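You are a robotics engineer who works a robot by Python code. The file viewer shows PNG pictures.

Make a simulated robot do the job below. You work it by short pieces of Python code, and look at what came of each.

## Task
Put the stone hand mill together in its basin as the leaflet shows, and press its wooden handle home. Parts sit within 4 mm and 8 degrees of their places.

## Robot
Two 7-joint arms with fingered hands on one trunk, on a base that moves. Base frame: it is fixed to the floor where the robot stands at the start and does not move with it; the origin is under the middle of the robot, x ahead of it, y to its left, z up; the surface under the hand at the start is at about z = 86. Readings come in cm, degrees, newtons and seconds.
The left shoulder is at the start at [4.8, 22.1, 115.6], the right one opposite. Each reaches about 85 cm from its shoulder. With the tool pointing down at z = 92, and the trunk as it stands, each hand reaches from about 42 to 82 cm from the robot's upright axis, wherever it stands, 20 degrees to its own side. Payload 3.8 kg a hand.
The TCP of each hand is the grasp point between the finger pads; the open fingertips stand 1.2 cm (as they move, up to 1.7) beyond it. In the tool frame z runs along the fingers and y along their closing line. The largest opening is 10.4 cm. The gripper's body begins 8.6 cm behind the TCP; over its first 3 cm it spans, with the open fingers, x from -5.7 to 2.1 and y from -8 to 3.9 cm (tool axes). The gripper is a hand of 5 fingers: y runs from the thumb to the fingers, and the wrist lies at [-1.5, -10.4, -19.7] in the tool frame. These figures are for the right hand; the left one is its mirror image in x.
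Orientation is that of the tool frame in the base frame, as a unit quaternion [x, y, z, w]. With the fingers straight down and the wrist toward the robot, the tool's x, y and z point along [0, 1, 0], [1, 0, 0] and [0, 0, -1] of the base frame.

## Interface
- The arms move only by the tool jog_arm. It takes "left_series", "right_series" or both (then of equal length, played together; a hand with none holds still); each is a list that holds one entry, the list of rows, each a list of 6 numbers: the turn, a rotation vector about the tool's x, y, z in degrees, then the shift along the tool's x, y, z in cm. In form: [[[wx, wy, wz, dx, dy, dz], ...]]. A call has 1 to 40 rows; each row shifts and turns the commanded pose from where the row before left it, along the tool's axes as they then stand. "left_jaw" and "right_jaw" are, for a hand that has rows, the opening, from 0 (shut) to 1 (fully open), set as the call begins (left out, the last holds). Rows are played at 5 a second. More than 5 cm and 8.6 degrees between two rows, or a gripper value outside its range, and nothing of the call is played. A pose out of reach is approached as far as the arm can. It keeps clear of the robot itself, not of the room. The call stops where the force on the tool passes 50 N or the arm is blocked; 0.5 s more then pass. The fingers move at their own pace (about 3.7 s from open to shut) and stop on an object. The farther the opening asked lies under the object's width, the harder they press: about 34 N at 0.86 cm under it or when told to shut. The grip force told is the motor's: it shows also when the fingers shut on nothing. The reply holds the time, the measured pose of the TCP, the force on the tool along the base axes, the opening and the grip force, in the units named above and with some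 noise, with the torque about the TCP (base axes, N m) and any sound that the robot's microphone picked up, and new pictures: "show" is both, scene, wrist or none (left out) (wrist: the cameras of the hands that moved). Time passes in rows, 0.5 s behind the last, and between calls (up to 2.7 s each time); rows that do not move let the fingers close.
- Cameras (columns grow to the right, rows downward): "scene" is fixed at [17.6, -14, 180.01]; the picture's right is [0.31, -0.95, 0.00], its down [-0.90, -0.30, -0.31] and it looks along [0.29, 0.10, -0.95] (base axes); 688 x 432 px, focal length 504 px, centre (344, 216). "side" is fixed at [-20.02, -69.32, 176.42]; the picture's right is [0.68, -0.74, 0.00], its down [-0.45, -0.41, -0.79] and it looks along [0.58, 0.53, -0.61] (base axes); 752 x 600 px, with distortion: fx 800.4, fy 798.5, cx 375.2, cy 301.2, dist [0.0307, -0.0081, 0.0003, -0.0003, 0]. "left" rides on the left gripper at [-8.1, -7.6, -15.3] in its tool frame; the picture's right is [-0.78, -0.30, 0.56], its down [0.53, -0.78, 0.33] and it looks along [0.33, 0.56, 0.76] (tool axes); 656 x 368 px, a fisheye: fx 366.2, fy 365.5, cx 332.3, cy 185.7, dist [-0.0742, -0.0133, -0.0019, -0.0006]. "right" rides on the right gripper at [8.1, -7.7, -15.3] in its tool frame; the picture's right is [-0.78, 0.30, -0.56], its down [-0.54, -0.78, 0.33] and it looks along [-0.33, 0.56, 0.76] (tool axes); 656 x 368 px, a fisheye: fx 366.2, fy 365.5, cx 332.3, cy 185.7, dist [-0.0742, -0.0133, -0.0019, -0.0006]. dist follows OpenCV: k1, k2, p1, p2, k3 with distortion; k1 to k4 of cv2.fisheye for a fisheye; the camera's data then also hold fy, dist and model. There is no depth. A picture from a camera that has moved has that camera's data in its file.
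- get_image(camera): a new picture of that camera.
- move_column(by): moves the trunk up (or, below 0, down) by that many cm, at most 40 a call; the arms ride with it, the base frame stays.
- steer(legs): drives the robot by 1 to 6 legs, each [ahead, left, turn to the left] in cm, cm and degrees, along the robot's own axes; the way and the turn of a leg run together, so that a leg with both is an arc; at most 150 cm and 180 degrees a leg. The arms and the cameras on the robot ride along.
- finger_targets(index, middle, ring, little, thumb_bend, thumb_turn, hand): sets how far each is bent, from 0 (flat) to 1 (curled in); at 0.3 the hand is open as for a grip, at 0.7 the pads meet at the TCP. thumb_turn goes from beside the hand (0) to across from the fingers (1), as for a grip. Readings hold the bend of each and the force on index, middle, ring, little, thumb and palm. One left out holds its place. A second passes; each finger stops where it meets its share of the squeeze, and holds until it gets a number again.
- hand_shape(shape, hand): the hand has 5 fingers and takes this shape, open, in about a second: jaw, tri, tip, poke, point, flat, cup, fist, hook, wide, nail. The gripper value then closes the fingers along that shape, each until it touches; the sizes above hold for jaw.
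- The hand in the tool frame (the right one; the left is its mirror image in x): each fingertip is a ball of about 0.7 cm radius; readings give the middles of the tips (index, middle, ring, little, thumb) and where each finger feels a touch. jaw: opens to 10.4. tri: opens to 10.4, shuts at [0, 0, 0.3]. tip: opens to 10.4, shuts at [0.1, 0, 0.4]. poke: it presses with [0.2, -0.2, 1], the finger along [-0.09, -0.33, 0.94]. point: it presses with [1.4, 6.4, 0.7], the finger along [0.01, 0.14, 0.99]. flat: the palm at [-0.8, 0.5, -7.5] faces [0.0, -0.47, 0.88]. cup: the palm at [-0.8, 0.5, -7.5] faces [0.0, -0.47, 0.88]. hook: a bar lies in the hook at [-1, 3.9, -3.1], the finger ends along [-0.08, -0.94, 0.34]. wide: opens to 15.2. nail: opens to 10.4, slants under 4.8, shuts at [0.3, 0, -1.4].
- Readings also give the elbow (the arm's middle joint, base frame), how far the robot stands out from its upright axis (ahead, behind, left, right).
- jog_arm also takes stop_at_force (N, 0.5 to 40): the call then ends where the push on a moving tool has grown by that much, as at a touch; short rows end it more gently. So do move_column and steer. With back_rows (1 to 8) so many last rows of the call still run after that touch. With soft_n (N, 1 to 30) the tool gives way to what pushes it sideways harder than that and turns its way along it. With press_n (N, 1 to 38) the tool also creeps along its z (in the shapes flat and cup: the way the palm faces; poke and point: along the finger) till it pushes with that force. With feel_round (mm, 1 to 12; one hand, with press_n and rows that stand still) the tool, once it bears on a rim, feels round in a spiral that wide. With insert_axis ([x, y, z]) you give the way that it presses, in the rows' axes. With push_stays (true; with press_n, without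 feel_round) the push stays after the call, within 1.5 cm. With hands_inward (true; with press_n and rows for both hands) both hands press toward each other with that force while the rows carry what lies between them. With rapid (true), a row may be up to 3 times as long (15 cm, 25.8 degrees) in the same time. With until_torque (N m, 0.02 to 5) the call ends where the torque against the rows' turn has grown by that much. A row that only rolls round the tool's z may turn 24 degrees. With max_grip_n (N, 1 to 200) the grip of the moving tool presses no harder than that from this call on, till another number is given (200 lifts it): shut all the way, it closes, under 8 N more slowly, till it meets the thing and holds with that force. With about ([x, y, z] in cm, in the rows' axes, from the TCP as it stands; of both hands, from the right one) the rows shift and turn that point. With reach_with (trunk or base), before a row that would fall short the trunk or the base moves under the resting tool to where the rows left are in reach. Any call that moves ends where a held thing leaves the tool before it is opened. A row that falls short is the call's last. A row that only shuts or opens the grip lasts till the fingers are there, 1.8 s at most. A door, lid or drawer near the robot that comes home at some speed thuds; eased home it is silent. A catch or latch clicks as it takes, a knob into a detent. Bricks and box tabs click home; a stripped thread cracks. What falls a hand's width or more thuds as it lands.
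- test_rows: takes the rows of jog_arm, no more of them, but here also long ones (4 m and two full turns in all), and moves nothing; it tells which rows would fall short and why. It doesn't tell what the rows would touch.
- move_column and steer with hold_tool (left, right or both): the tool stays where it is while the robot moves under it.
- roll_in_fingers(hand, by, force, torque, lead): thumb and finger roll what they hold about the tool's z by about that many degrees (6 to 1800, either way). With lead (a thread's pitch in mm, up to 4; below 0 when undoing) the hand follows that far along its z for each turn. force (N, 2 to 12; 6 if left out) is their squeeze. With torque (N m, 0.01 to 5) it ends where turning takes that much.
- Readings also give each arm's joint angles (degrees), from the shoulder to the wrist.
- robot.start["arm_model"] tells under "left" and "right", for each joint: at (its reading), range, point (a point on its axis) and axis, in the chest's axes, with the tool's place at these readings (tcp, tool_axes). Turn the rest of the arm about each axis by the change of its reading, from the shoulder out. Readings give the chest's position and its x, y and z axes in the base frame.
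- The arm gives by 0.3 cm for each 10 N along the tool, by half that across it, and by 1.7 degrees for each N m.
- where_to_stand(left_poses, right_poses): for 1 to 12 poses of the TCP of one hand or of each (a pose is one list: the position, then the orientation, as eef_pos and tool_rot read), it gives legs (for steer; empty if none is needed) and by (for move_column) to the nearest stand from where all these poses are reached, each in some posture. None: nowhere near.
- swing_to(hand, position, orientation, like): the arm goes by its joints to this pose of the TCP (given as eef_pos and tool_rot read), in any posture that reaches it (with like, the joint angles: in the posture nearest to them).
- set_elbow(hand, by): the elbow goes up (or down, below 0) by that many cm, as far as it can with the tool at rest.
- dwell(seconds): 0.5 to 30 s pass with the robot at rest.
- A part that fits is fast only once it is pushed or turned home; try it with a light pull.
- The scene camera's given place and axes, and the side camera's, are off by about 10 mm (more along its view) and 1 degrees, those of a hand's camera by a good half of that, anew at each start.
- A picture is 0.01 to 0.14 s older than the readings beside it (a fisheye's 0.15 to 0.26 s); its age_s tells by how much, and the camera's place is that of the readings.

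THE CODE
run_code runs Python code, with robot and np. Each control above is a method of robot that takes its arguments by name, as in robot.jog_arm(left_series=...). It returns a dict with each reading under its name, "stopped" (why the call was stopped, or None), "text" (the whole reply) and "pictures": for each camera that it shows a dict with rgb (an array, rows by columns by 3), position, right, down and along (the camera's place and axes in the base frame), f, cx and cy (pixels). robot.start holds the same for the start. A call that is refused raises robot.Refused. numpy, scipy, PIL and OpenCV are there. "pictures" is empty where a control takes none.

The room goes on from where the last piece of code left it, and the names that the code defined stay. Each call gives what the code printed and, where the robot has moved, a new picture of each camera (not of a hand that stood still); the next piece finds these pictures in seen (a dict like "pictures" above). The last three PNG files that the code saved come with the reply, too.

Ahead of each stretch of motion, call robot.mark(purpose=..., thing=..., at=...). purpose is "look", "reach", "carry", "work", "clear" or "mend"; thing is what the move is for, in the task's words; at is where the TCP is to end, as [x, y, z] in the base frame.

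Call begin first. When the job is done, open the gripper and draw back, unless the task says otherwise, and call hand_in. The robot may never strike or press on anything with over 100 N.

Request:
begin()

```text
The code runs in /workdir/runs/start0.
clock: 0.0
left_eef_pos: [45.43, 20.07, 110.6]
left_tool_rot: [0.707, 0.707, 0.001, 0.0]
left_ft_force: [0.1, -0.1, 0.1]
left_wrist_torque: [-0.02, 0.01, -0.02]
left_width: 10.36
left_grip_force: 0.0
left_shape: jaw
left_bend: [0.3, 0.3, 0.3, 0.3, 0.3, 0.97]
left_finger forces: [0.0, 0.0, 0.0, 0.1, 0.0, 0.0]
left_fingertips: [[-0.6, 5.74, 0.3], [1.07, 5.89, 0.39], [2.74, 6.02, 0.02], [4.29, 5.72, -1.94], [-0.01, -5.91, 0.16]]
left_joint angles: [69.7, 50.0, -30.1, 125.9, 60.6, -111.0, 49.5]
left_elbow: [23.31, 43.75, 108.69]
right_eef_pos: [57.21, -23.97, 113.21]
right_tool_rot: [0.707, 0.707, -0.001, 0.0]
right_ft_force: [0.2, 0.0, 0.3]
right_wrist_torque: [0.03, 0.01, -0.01]
right_width: 10.37
right_grip_force: 0.1
right_shape: jaw
right_bend: [0.3, 0.3, 0.3, 0.3, 0.3, 0.97]
right_finger forces: [0.1, 0.1, 0.0, 0.0, 0.0, 0.1]
right_fingertips: [[0.58, 5.83, 0.27], [-1.04, 5.84, 0.37], [-2.8, 5.91, 0.0], [-4.29, 5.68, -1.89], [0.02, -5.94, 0.2]]
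right_joint angles: [86.3, 47.3, -45.4, 97.1, -119.8, 98.1, -144.9]
right_elbow: [25.99, -42.31, 113.61]
trunk travel left (down, up): [-23.4, 22.3]
robot x, y, heading: [0.06, 0.08, -0.2]
stands out: [64.8, 33.2, 51.4, 50.1]
chest position: [0.8, 0.03, 116.18]
chest axes: [[0.9914, 0.0, -0.1309], [0.0, 1.0, 0.0], [0.1309, 0.0, 0.9914]]
at 0 s; pictures: scene, right, left, side
```

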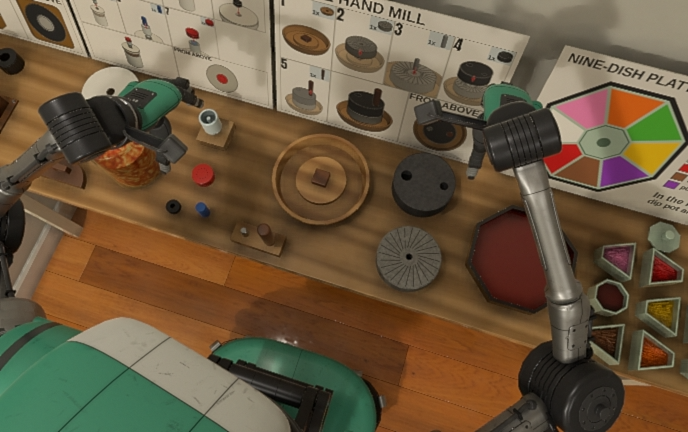

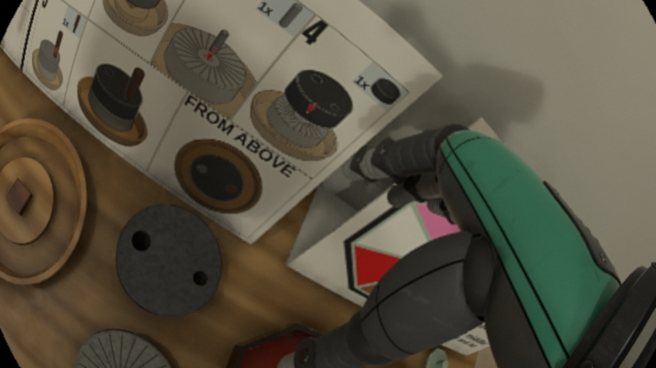

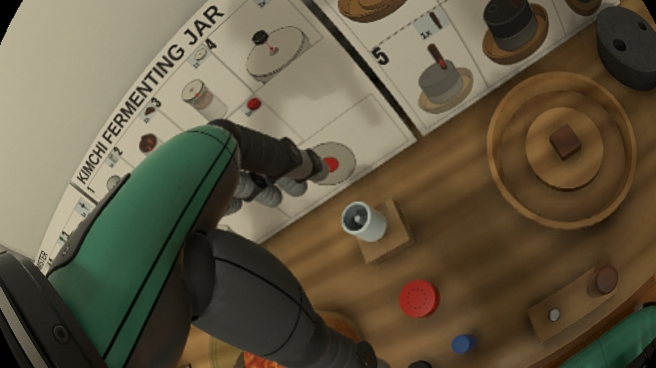

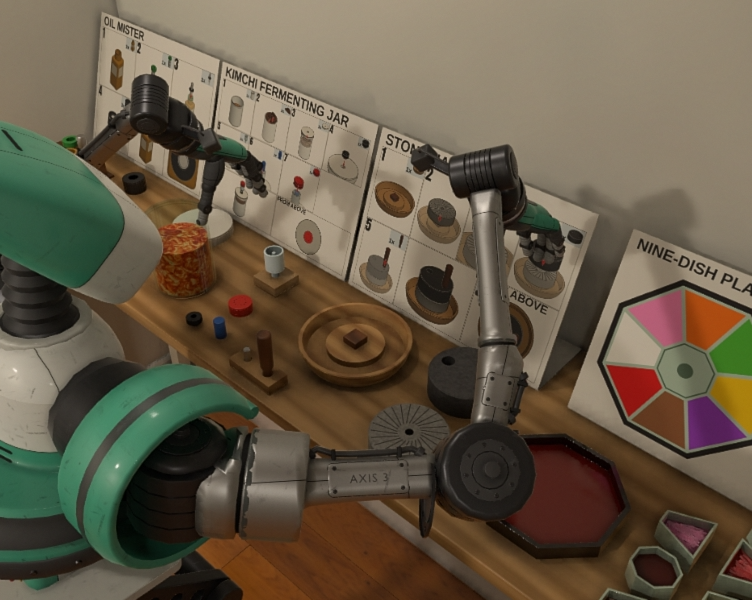

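```python
from PIL import Image
import cv2, json
S=robot.start
print(S.keys())
for k,v in S['pictures'].items():
    print(k,{a:(b if a!='rgb' else b.shape) for a,b in v.items()})
print(S['arm_model'])
def crop(p,box,s,name):
    im=Image.fromarray(p['rgb'] if isinstance(p,dict) else p).crop(box)
    im=im.resize((int(im.width*s),int(im.height*s)),Image.BICUBIC); im.save(name)
P0=S['pictures']
crop(P0['scene'],(265,0,535,170),5,'a.png')
crop(P0['scene'],(215,120,485,300),5,'b.png')
crop(P0['right'],(0,0,440,368),3,'c.png')
```

```text
dict_keys(['stopped', 'text', 'clock', 'left_eef_pos', 'left_tool_rot', 'left_ft_force', 'left_wrist_torque', 'left_width', 'left_grip_force', 'left_shape', 'left_bend', 'left_finger forces', 'left_fingertips', 'left_joint angles', 'left_elbow', 'right_eef_pos', 'right_tool_rot', 'right_ft_force', 'right_wrist_torque', 'right_width', 'right_grip_force', 'right_shape', 'right_bend', 'right_finger forces', 'right_fingertips', 'right_joint angles', 'right_elbow', 'trunk travel left (down, up)', 'robot x, y, heading', 'stands out', 'chest position', 'chest axes', 'pictures', 'arm_model'])
scene {'position': array([ 17.6 , -14.  , 180.01]), 'right': array([ 0.3116, -0.9502,  0.    ]), 'down': array([-0.9044, -0.2966, -0.3067]), 'along': array([ 0.2914,  0.0956, -0.9518]), 'f': 503.9, 'cx': 344.0, 'cy': 216.0, 'age_s': 0.072, 'rgb': (432, 688, 3)}
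right {'position': array([ 49.45, -15.8 , 128.51]), 'right': array([ 0.2959, -0.7758,  0.5572]), 'down': array([-0.7771, -0.5347, -0.332 ]), 'along': array([ 0.5555, -0.3348, -0.7611]), 'f': 366.2, 'cx': 332.3, 'cy': 185.7, 'fy': 365.5, 'dist': array([-0.0742, -0.0133, -0.0019, -0.0006]), 'model': 'fisheye', 'age_s': 0.239, 'rgb': (368, 656, 3)}
left {'position': array([ 37.87,  11.94, 125.84]), 'right': array([-0.2964, -0.7767, -0.5558]), 'down': array([-0.7766,  0.5348, -0.3331]), 'along': array([ 0.556 ,  0.3329, -0.7616]), 'f': 366.2, 'cx': 332.3, 'cy': 185.7, 'fy': 365.5, 'dist': array([-0.0742, -0.0133, -0.0019, -0.0006]), 'model': 'fisheye', 'age_s': 0.221, 'rgb': (368, 656, 3)}
side {'position': array([-20.02, -69.32, 176.42]), 'right': array([ 0.6753, -0.7376,  0.    ]), 'down': array([-0.4528, -0.4146, -0.7893]), 'along': array([ 0.5822,  0.533 , -0.6139]), 'f': 800.4, 'cx': 375.2, 'cy': 301.2, 'fy': 798.5, 'dist': array([ 0.0307, -0.0081,  0.0003, -0.0003,  0.    ]), 'model': 'radial', 'age_s': 0.085, 'rgb': (600, 752, 3)}
{'left': {'at': [69.75, 50.05, -30.08, 125.88, 60.64, -110.97, 49.5], 'range': [[-66.0, 170.0], [-23.0, 147.0], [-147.0, 147.0], [2.0, 144.0], [-164.0, 164.0], [-115.0, 115.0], [-172.0, 172.0]], 'point': [[3.97, 15.21, 0.02], [3.97, 22.11, 0.02], [9.24, 28.83, -1.92], [23.51, 43.54, -4.45], [28.0, 37.37, 3.33], [32.05, 21.53, 18.5], [35.91, 21.53, 14.58]], 'axis': [[0.0, -1.0, 0.0], [0.3459, 0.0, 0.9383], [-0.6025, -0.7666, 0.2221], [0.4491, -0.5557, -0.6997], [-0.1814, 0.7101, -0.6804], [-0.5423, -0.6494, -0.5332], [-0.7012, 0.0001, 0.713]], 'slides': [False, False, False, False, False, False, False], 'tcp': [44.99, 20.03, 0.32], 'tool_axes': [[0.0002, 1.0, 0.0], [0.9914, -0.0002, 0.1309], [0.1309, 0.0, -0.9914]]}, 'right': {'at': [86.3, 47.3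, -45.38, 97.11, -119.77, 98.07, -144.86], 'range': [[-66.0, 170.0], [-23.0, 147.0], [-147.0, 147.0], [2.0, 144.0], [-164.0, 164.0], [-115.0, 115.0], [-172.0, 172.0]], 'point': [[3.97, -15.21, 0.02], [3.97, -22.11, 0.02], [9.9, -28.55, -0.36], [25.41, -42.14, 0.72], [32.63, -38.14, 7.85], [43.31, -25.43, 22.73], [47.17, -25.43, 18.81]], 'axis': [[0.0, -1.0, 0.0], [-0.0643, 0.0, -0.9979], [0.6768, -0.7349, -0.0436], [-0.4693, -0.4763, 0.7435], [0.479, 0.57, 0.6675], [-0.4109, 0.8176, -0.4034], [0.7007, 0.0002, -0.7134]], 'slides': [False, False, False, False, False, False, False], 'tcp': [56.24, -23.92, 4.54], 'tool_axes': [[-0.0003, 1.0, 0.0], [0.9915, 0.0003, 0.1303], [0.1303, 0.0, -0.9915]]}}
at 0 s; pictures: a.png, b.png, c.png
```

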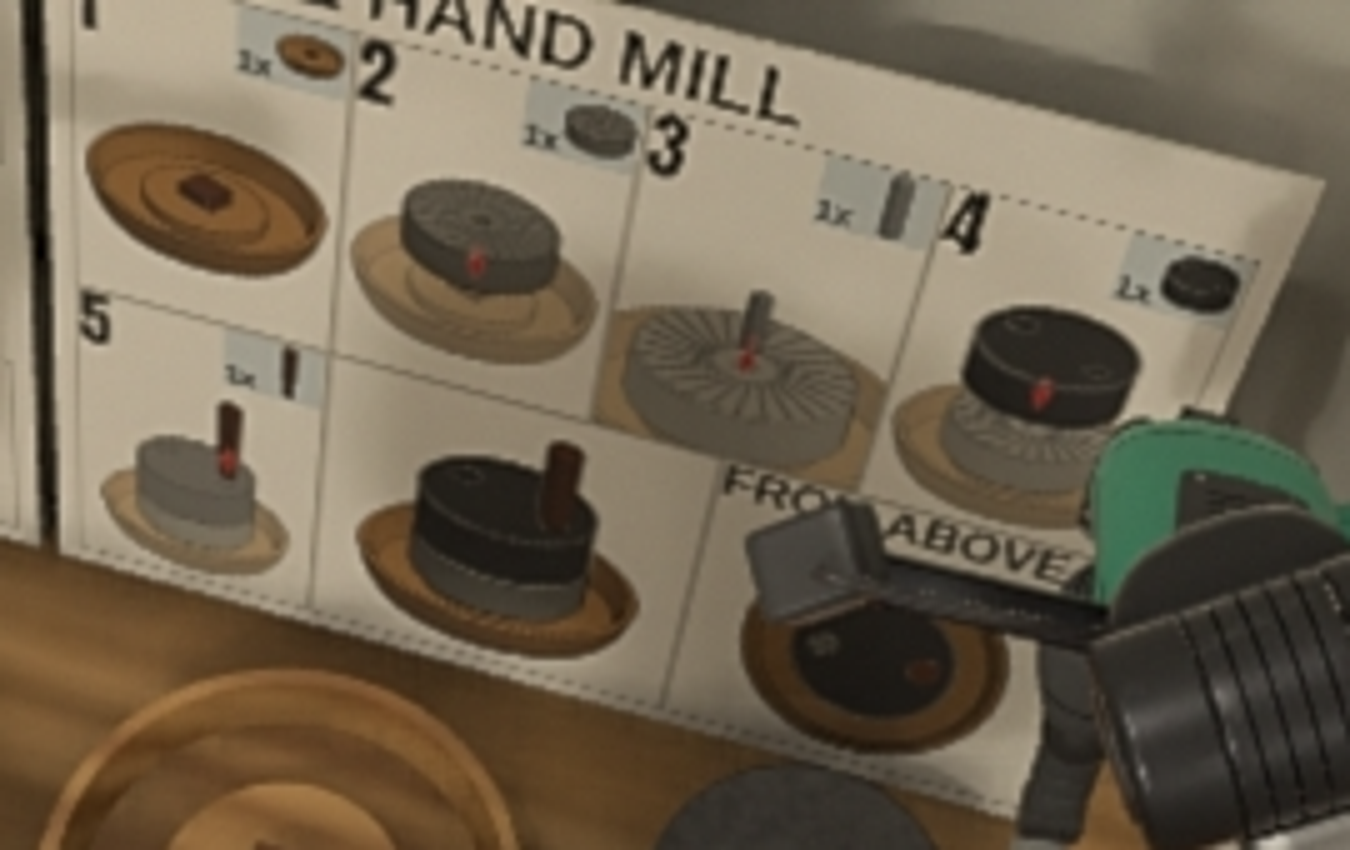

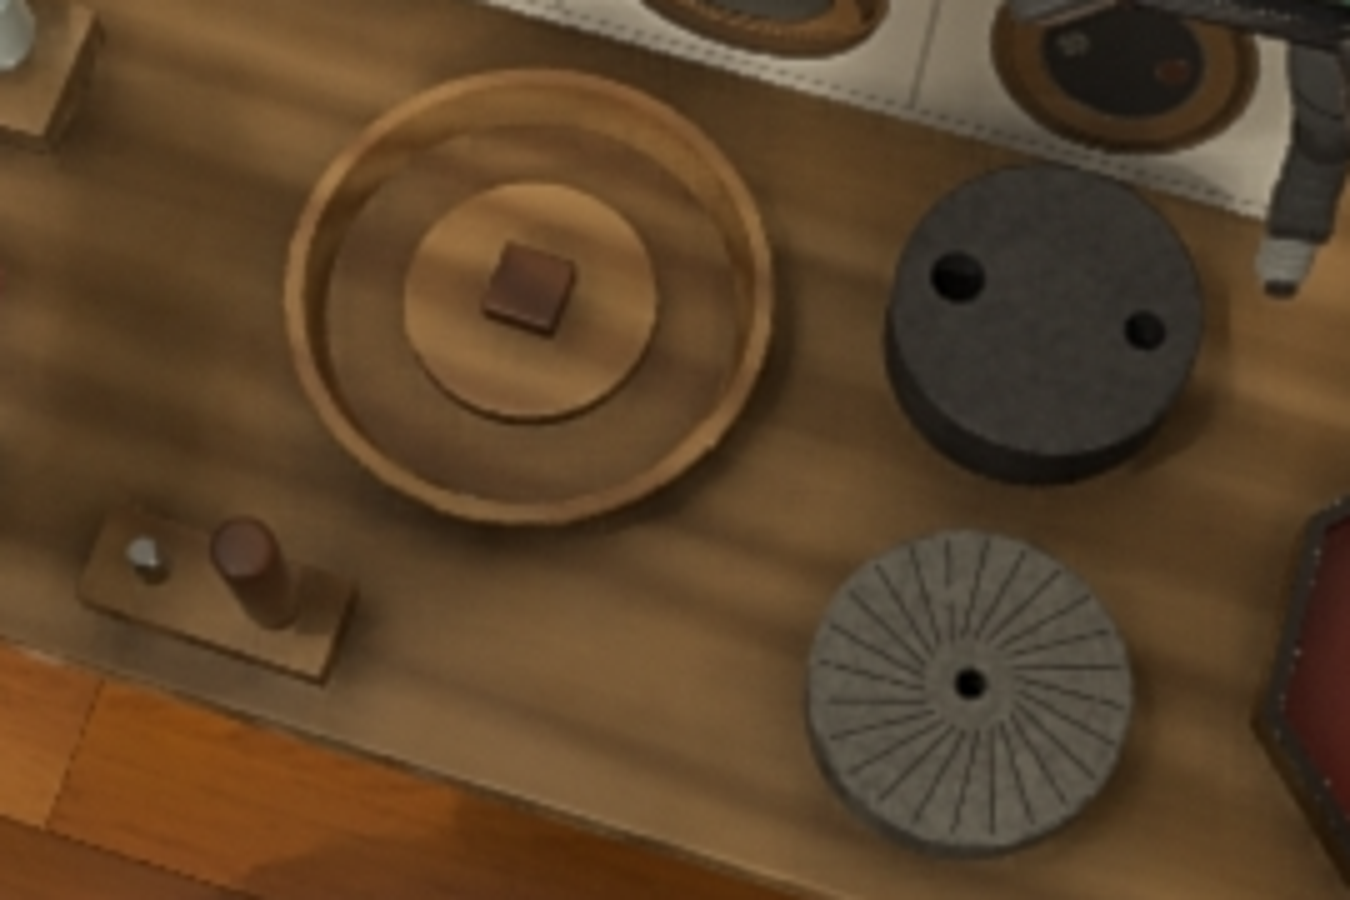

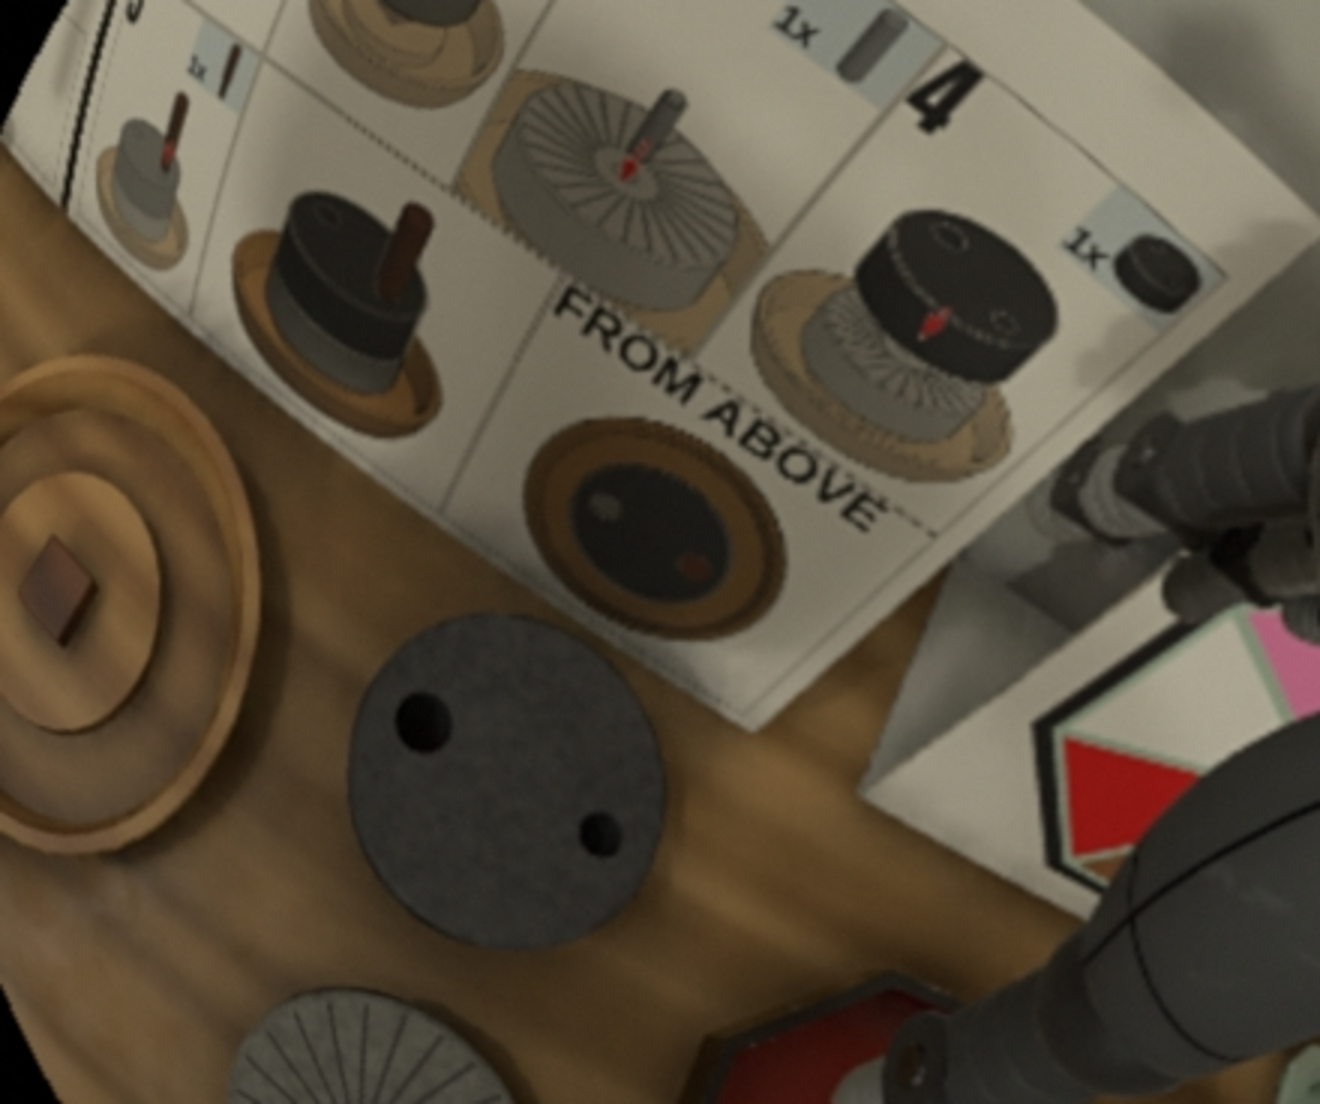

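```python
def avg(cam,n=6):
    ps=[]
    for i in range(n):
        r=robot.get_image(camera=cam)
        ps.append(r['pictures'][cam])
    p=dict(ps[-1]); p['rgb']=np.clip(np.mean([q['rgb'].astype(float) for q in ps],0)+.5,0,255).astype(np.uint8)
    return p
r=robot.get_image(camera='side'); print(r['text'])
A={c:avg(c,4) for c in ['scene','side','left','right']}
crop(A['side'],(210,280,510,480),5,'a.png')
crop(A['left'],(420,0,656,368),4,'b.png')
crop(A['side'],(345,120,605,400),4,'c.png')
r=robot.get_image(camera='side'); print(r['text'])
```

```text
taken
taken
at 0 s; pictures: a.png, b.png, c.png
```

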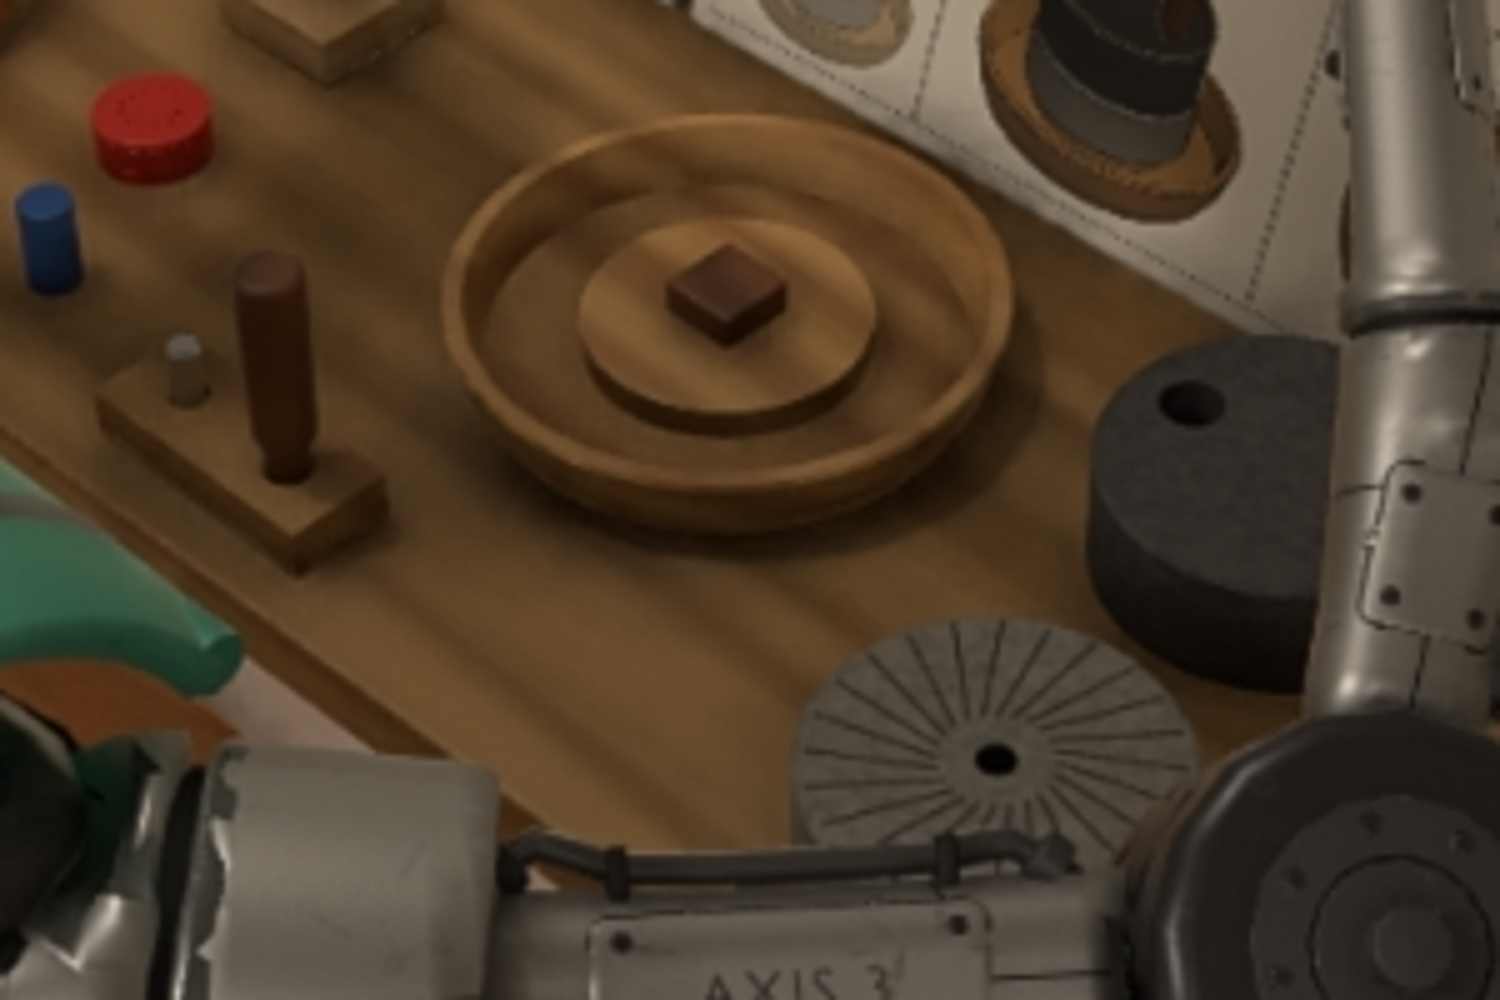

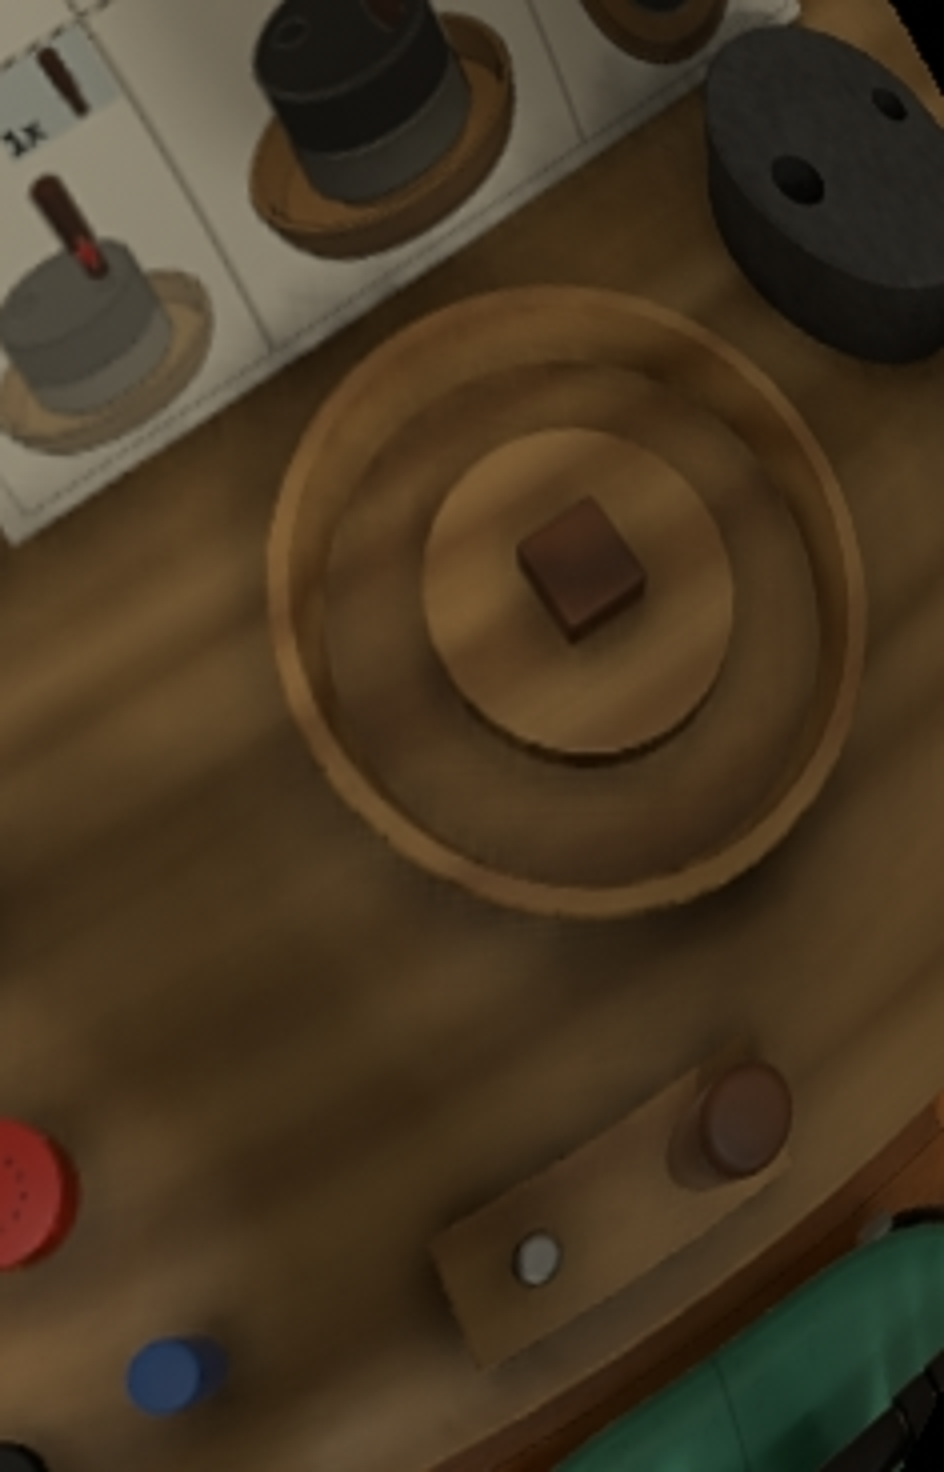

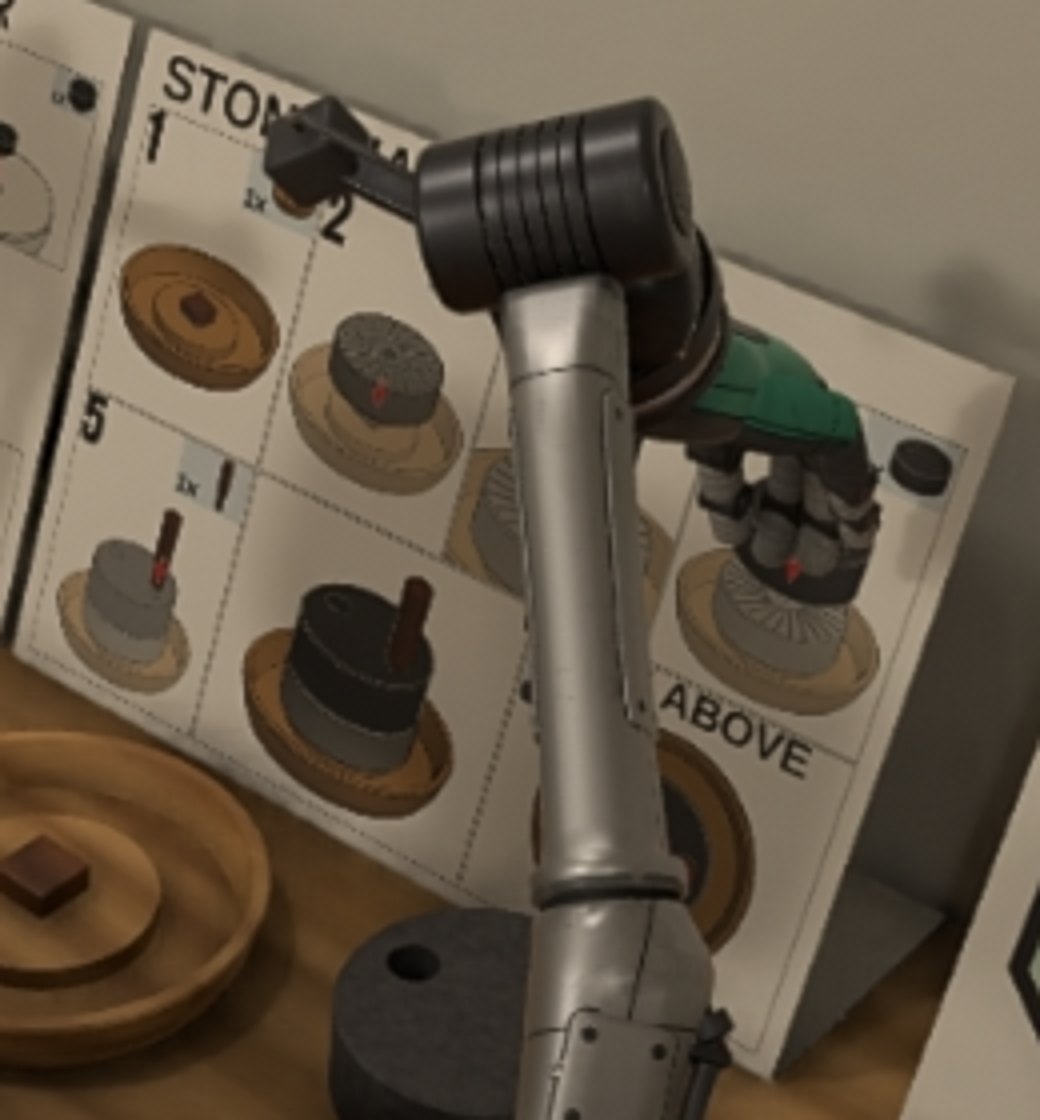

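```python
from scipy.spatial.transform import Rotation as Rot
from scipy.optimize import least_squares
from PIL import ImageDraw
def camR(p):
    R=np.array([p['right'],p['down'],p['along']],float).T
    U,_,V=np.linalg.svd(R); return U@V
def proj(p,X,d=np.zeros(6)):
    R=camR(p); C=np.array(p['position'],float)+R@d[:3]; R=R@Rot.from_rotvec(np.radians(d[3:])).as_matrix()
    Y=(np.atleast_2d(X)-C)@R
    f=p['f'];fy=p.get('fy',f)
    m=p.get('model')
    if m=='fisheye':
        r=np.hypot(Y[:,0],Y[:,1])+1e-12; th=np.arctan2(r,Y[:,2]);k=p['dist']
        td=th*(1+k[0]*th**2+k[1]*th**4+k[2]*th**6+k[3]*th**8)
        x=Y[:,0]/r*td;y=Y[:,1]/r*td
    else:
        x=Y[:,0]/Y[:,2];y=Y[:,1]/Y[:,2]
        if m=='radial':
            k1,k2,p1,p2,k3=p['dist'];r2=x*x+y*y;g=1+k1*r2+k2*r2**2+k3*r2**3
            x,y=x*g+2*p1*x*y+p2*(r2+2*x*x),y*g+p1*(r2+2*y*y)+2*p2*x*y
    return np.c_[p['cx']+f*x,p['cy']+fy*y]
def onz(p,uv,z,d=np.zeros(6)):
    s=least_squares(lambda q:proj(p,[q[0],q[1],z],d)[0]-uv,[50,-5]); return np.r_[s.x,z]
def cp(x0,y0,s): return lambda X,Y:np.array([x0+X/s,y0+Y/s])
sb=cp(215,120,5);sa=cp(265,0,5);da=cp(210,280,5);dc=cp(345,120,4);lb=cp(420,0,4);rc=cp(0,0,3)
obs={
'pp':dict(scene=sb(510,241),side=da(729,243),left=lb(517,546),right=rc(54,535)),
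'pm':dict(scene=sb(577,262),side=da(787,284),left=lb(590,495),right=rc(93,585)),
'mm':dict(scene=sb(553,327),side=da(727,320),left=lb(646,573),right=rc(60,640)),
'mp':dict(scene=sb(484,308),side=da(667,285),left=lb(571,626),right=rc(19,592)),
'feed':dict(scene=sb(958,277),side=da(1191,403),left=lb(797,180),right=rc(423,722)),
'hh':dict(scene=sb(1145,330),left=lb(889,103),right=rc(600,835)),
'lh':dict(scene=sb(970,683),side=da(996,760)),
'pin':dict(scene=sb(143,551),side=da(183,347),left=lb(538,1259)),
'htop':dict(scene=sb(242,547),side=da(269,273),left=lb(748,1117)),
'blk1':dict(scene=sb(80,592),side=da(97,398),left=lb(484,1368)),
'blk2':dict(scene=sb(324,677),side=da(295,540),left=lb(790,1165)),
'leafBR':dict(side=dc(775,1080),right=rc(752,732)),
'leafTR':dict(side=dc(1016,378),right=np.array([442,76.]),scene=sa(1325,181)),
'leafBL':dict(side=da(690,15),left=lb(14,545),scene=sa(60,555)),
'a3':dict(right=rc(629,168),scene=sa(747,360)),
'a4':dict(right=rc(934,324),scene=sa(1043,394),side=dc(793,571)),
'a2':dict(scene=sa(477,264),side=dc(379,395)),
'l1':dict(scene=sa(311,607),side=da(916,118),left=lb(272,350),right=rc(190,313)),
'l2':dict(scene=sa(662,706),side=da(1248,303),left=lb(585,143),right=rc(441,510)),
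}
cams=['scene','side','left','right'];names=list(obs)
sig={'scene':[.7,.7,1.2,.7,.7,.7],'side':[.7,.7,1.2,.7,.7,.7],'left':[.35,.35,.6,.4,.4,.4],'right':[.35,.35,.6,.4,.4,.4]}
def res(q):
    D={c:q[6*i:6*i+6] for i,c in enumerate(cams)};X=q[24:].reshape(-1,3);o=[]
    for n,x in zip(names,X):
        for c,uv in obs[n].items(): o+=list((proj(A[c],x,D[c])[0]-uv)/0.6)
    for c in cams:o+=list(D[c]/sig[c])
    return np.array(o)
s=least_squares(res,np.r_[np.zeros(24),np.tile([55,-5,90],len(names))],loss='soft_l1')
np.set_printoptions(precision=2,suppress=True,linewidth=150)
D={c:s.x[6*i:6*i+6] for i,c in enumerate(cams)};print(D)
PT=dict(zip(names,s.x[24:].reshape(-1,3)))
for n in names: print(n,PT[n],{c:proj(A[c],PT[n],D[c])[0]-uv for c,uv in obs[n].items()})
```

```text
{'scene': array([ 1.23,  0.06, -0.31,  0.34, -0.18,  1.18]), 'side': array([ 0.08, -0.  ,  0.  , -0.14,  0.08,  0.58]), 'left': array([-0.12, -0.08, -0.06,  0.26, -0.3 , -0.46]), 'right': array([-0.24,  0.07, -0.04, -0.59,  0.18, -0.52])}
pp [53.61  2.17 90.38] {'scene': array([-0.07,  0.14]), 'side': array([0.04, 0.34]), 'left': array([ 0.14, -0.12]), 'right': array([-0.18, -0.32])}
pm [53.44 -0.65 90.41] {'scene': array([0.09, 0.56]), 'side': array([ 0.15, -0.22]), 'left': array([0.56, 0.37]), 'right': array([ 0.14, -1.55])}
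mm [50.7  -0.54 90.45] {'scene': array([ 0.01, -0.04]), 'side': array([0.3 , 0.24]), 'left': array([-0.02, -0.06]), 'right': array([-0.44, -0.01])}
mp [50.82  2.3  90.36] {'scene': array([-0.01, -0.62]), 'side': array([ 0.3, -0.2]), 'left': array([-0.09,  0.22]), 'right': array([-0.03,  0.42])}
feed [ 56.79 -14.83  91.38] {'scene': array([-0.04, -0.05]), 'side': array([ 0.1 , -0.21]), 'left': array([0.01, 0.21]), 'right': array([0.07, 0.06])}
hh [ 56.67 -22.12  91.53] {'scene': array([-0.13, -0.07]), 'left': array([0.06, 0.04]), 'right': array([0.08, 0.  ])}
lh [ 41.86 -19.39  90.32] {'scene': array([ 0.07, -0.06]), 'side': array([-0.07,  0.02])}
pin [37.53 11.13 91.2 ] {'scene': array([0.02, 0.09]), 'side': array([-0.07, -0.02]), 'left': array([-0.03, -0.06])}
htop [37.42  6.09 97.23] {'scene': array([ 0.39, -0.33]), 'side': array([-0.28,  0.05]), 'left': array([0.01, 0.07])}
blk1 [35.67 13.42 88.92] {'scene': array([0.13, 0.99]), 'side': array([ 0.55, -0.25]), 'left': array([-0.22,  0.13])}
blk2 [35.4   3.75 88.85] {'scene': array([-0.7 ,  0.01]), 'side': array([-0.23,  0.19]), 'left': array([ 0.09, -0.43])}
leafBR [ 64.78 -26.86  86.84] {'side': array([-0.67,  0.24]), 'right': array([ 0.46, -0.18])}
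leafTR [ 74.07 -27.12 115.26] {'side': array([-0. ,  0.1]), 'right': array([ 0.02, -0.19]), 'scene': array([0.12, 0.22])}
leafBL [64.7  14.66 87.62] {'side': array([-0.11, -0.04]), 'left': array([0.09, 0.13]), 'scene': array([ 0.18, -0.27])}
a3 [ 70.34 -11.2  104.44] {'right': array([-0.05,  0.  ]), 'scene': array([ 0.09, -0.04])}
a4 [ 70.95 -21.24 105.86] {'right': array([-0.3 ,  0.28]), 'scene': array([-0.02, -0.05]), 'side': array([ 0.48, -0.79])}
a2 [ 70.79  -1.22 105.36] {'scene': array([ 0.13, -0.11]), 'side': array([-0.15,  0.07])}
l1 [65.05  3.88 88.14] {'scene': array([-0.29,  0.01]), 'side': array([-0.25,  0.07]), 'left': array([-0.15, -0.27]), 'right': array([0.22, 0.26])}
l2 [ 64.92 -11.09  88.06] {'scene': array([-0.19,  0.  ]), 'side': array([-0.07,  0.16]), 'left': array([-0.62, -0.43]), 'right': array([-0.02,  0.47])}
at 0 s; pictures: none, as the robot has not moved
```

```python
from scipy.ndimage import map_coordinates, gaussian_filter
def circ(c,r,a): return np.c_[c[0]+r*np.cos(a),c[1]+r*np.sin(a),np.full(len(a),c[2])]
def overlay(p,curves,box,s,name,d=np.zeros(6),gain=1.0,pts=None):
    im=Image.fromarray(np.clip(p['rgb']*gain,0,255).astype(np.uint8)).crop(box); im=im.resize((int(im.width*s),int(im.height*s)),Image.BICUBIC)
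    dr=ImageDraw.Draw(im)
    cols=['red','lime','cyan','yellow','magenta','white']
    for i,X in enumerate(curves):
        uv=(proj(p,X,d)-box[:2])*s
        for u,v in uv: dr.ellipse([u-1.2,v-1.2,u+1.2,v+1.2],fill=cols[i%6])
    if pts is not None:
        for u,v in (np.array(pts)-box[:2])*s: dr.ellipse([u-1.2,v-1.2,u+1.2,v+1.2],fill='blue')
    im.save(name); return im
aa=np.radians(np.arange(0,360,6))
def fitc(pts):
    pts=np.array(pts);s=least_squares(lambda q:np.hypot(pts[:,0]-q[0],pts[:,1]-q[1])-q[2],[*pts[:,:2].mean(0),5]);return s.x
print('upper',fitc([onz(A['right'],rc(*u),91.45,D['right']) for u in [(497,613),(666,790),(520,951),(348,775),(400,650),(625,905),(610,660)]]))
print('lower',fitc([onz(A['scene'],sb(*u),90.3,D['scene']) for u in [(965,530),(1133,690),(808,690),(970,845)]]))
print('ped',fitc([onz(A['left'],lb(*u),89.2,D['left']) for u in [(570,428),(733,600),(590,753),(423,585)]]))
print('rim',fitc([onz(A['left'],lb(*u),90.5,D['left']) for u in [(550,285),(866,610),(590,917),(267,580)]]))
cur=[circ([52.15,.82,89.2],4.9,aa),circ([52.15,.82,90.5],9.3,aa),circ([56.75,-18.3,91.45],5.95,aa),circ([56.75,-18.3,86.7],5.95,aa),circ([41.86,-19.39,90.3],5.95,aa),circ([41.86,-19.39,86.7],5.95,aa)]
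overlay(A['side'],cur,(210,280,510,480),5,'a.png',D['side'],1.5)
overlay(A['left'],cur,(420,0,656,250),5,'b.png',D['left'],1.5)
overlay(A['scene'],cur,(215,120,485,300),5,'c.png',D['scene'],1.3)
```

```text
upper [ 56.7  -18.4    5.86]
lower [ 41.8  -19.4    5.92]
ped [52.1   0.87  4.9 ]
rim [51.94  0.99  9.33]
at 0 s; pictures: a.png, b.png, c.png
```

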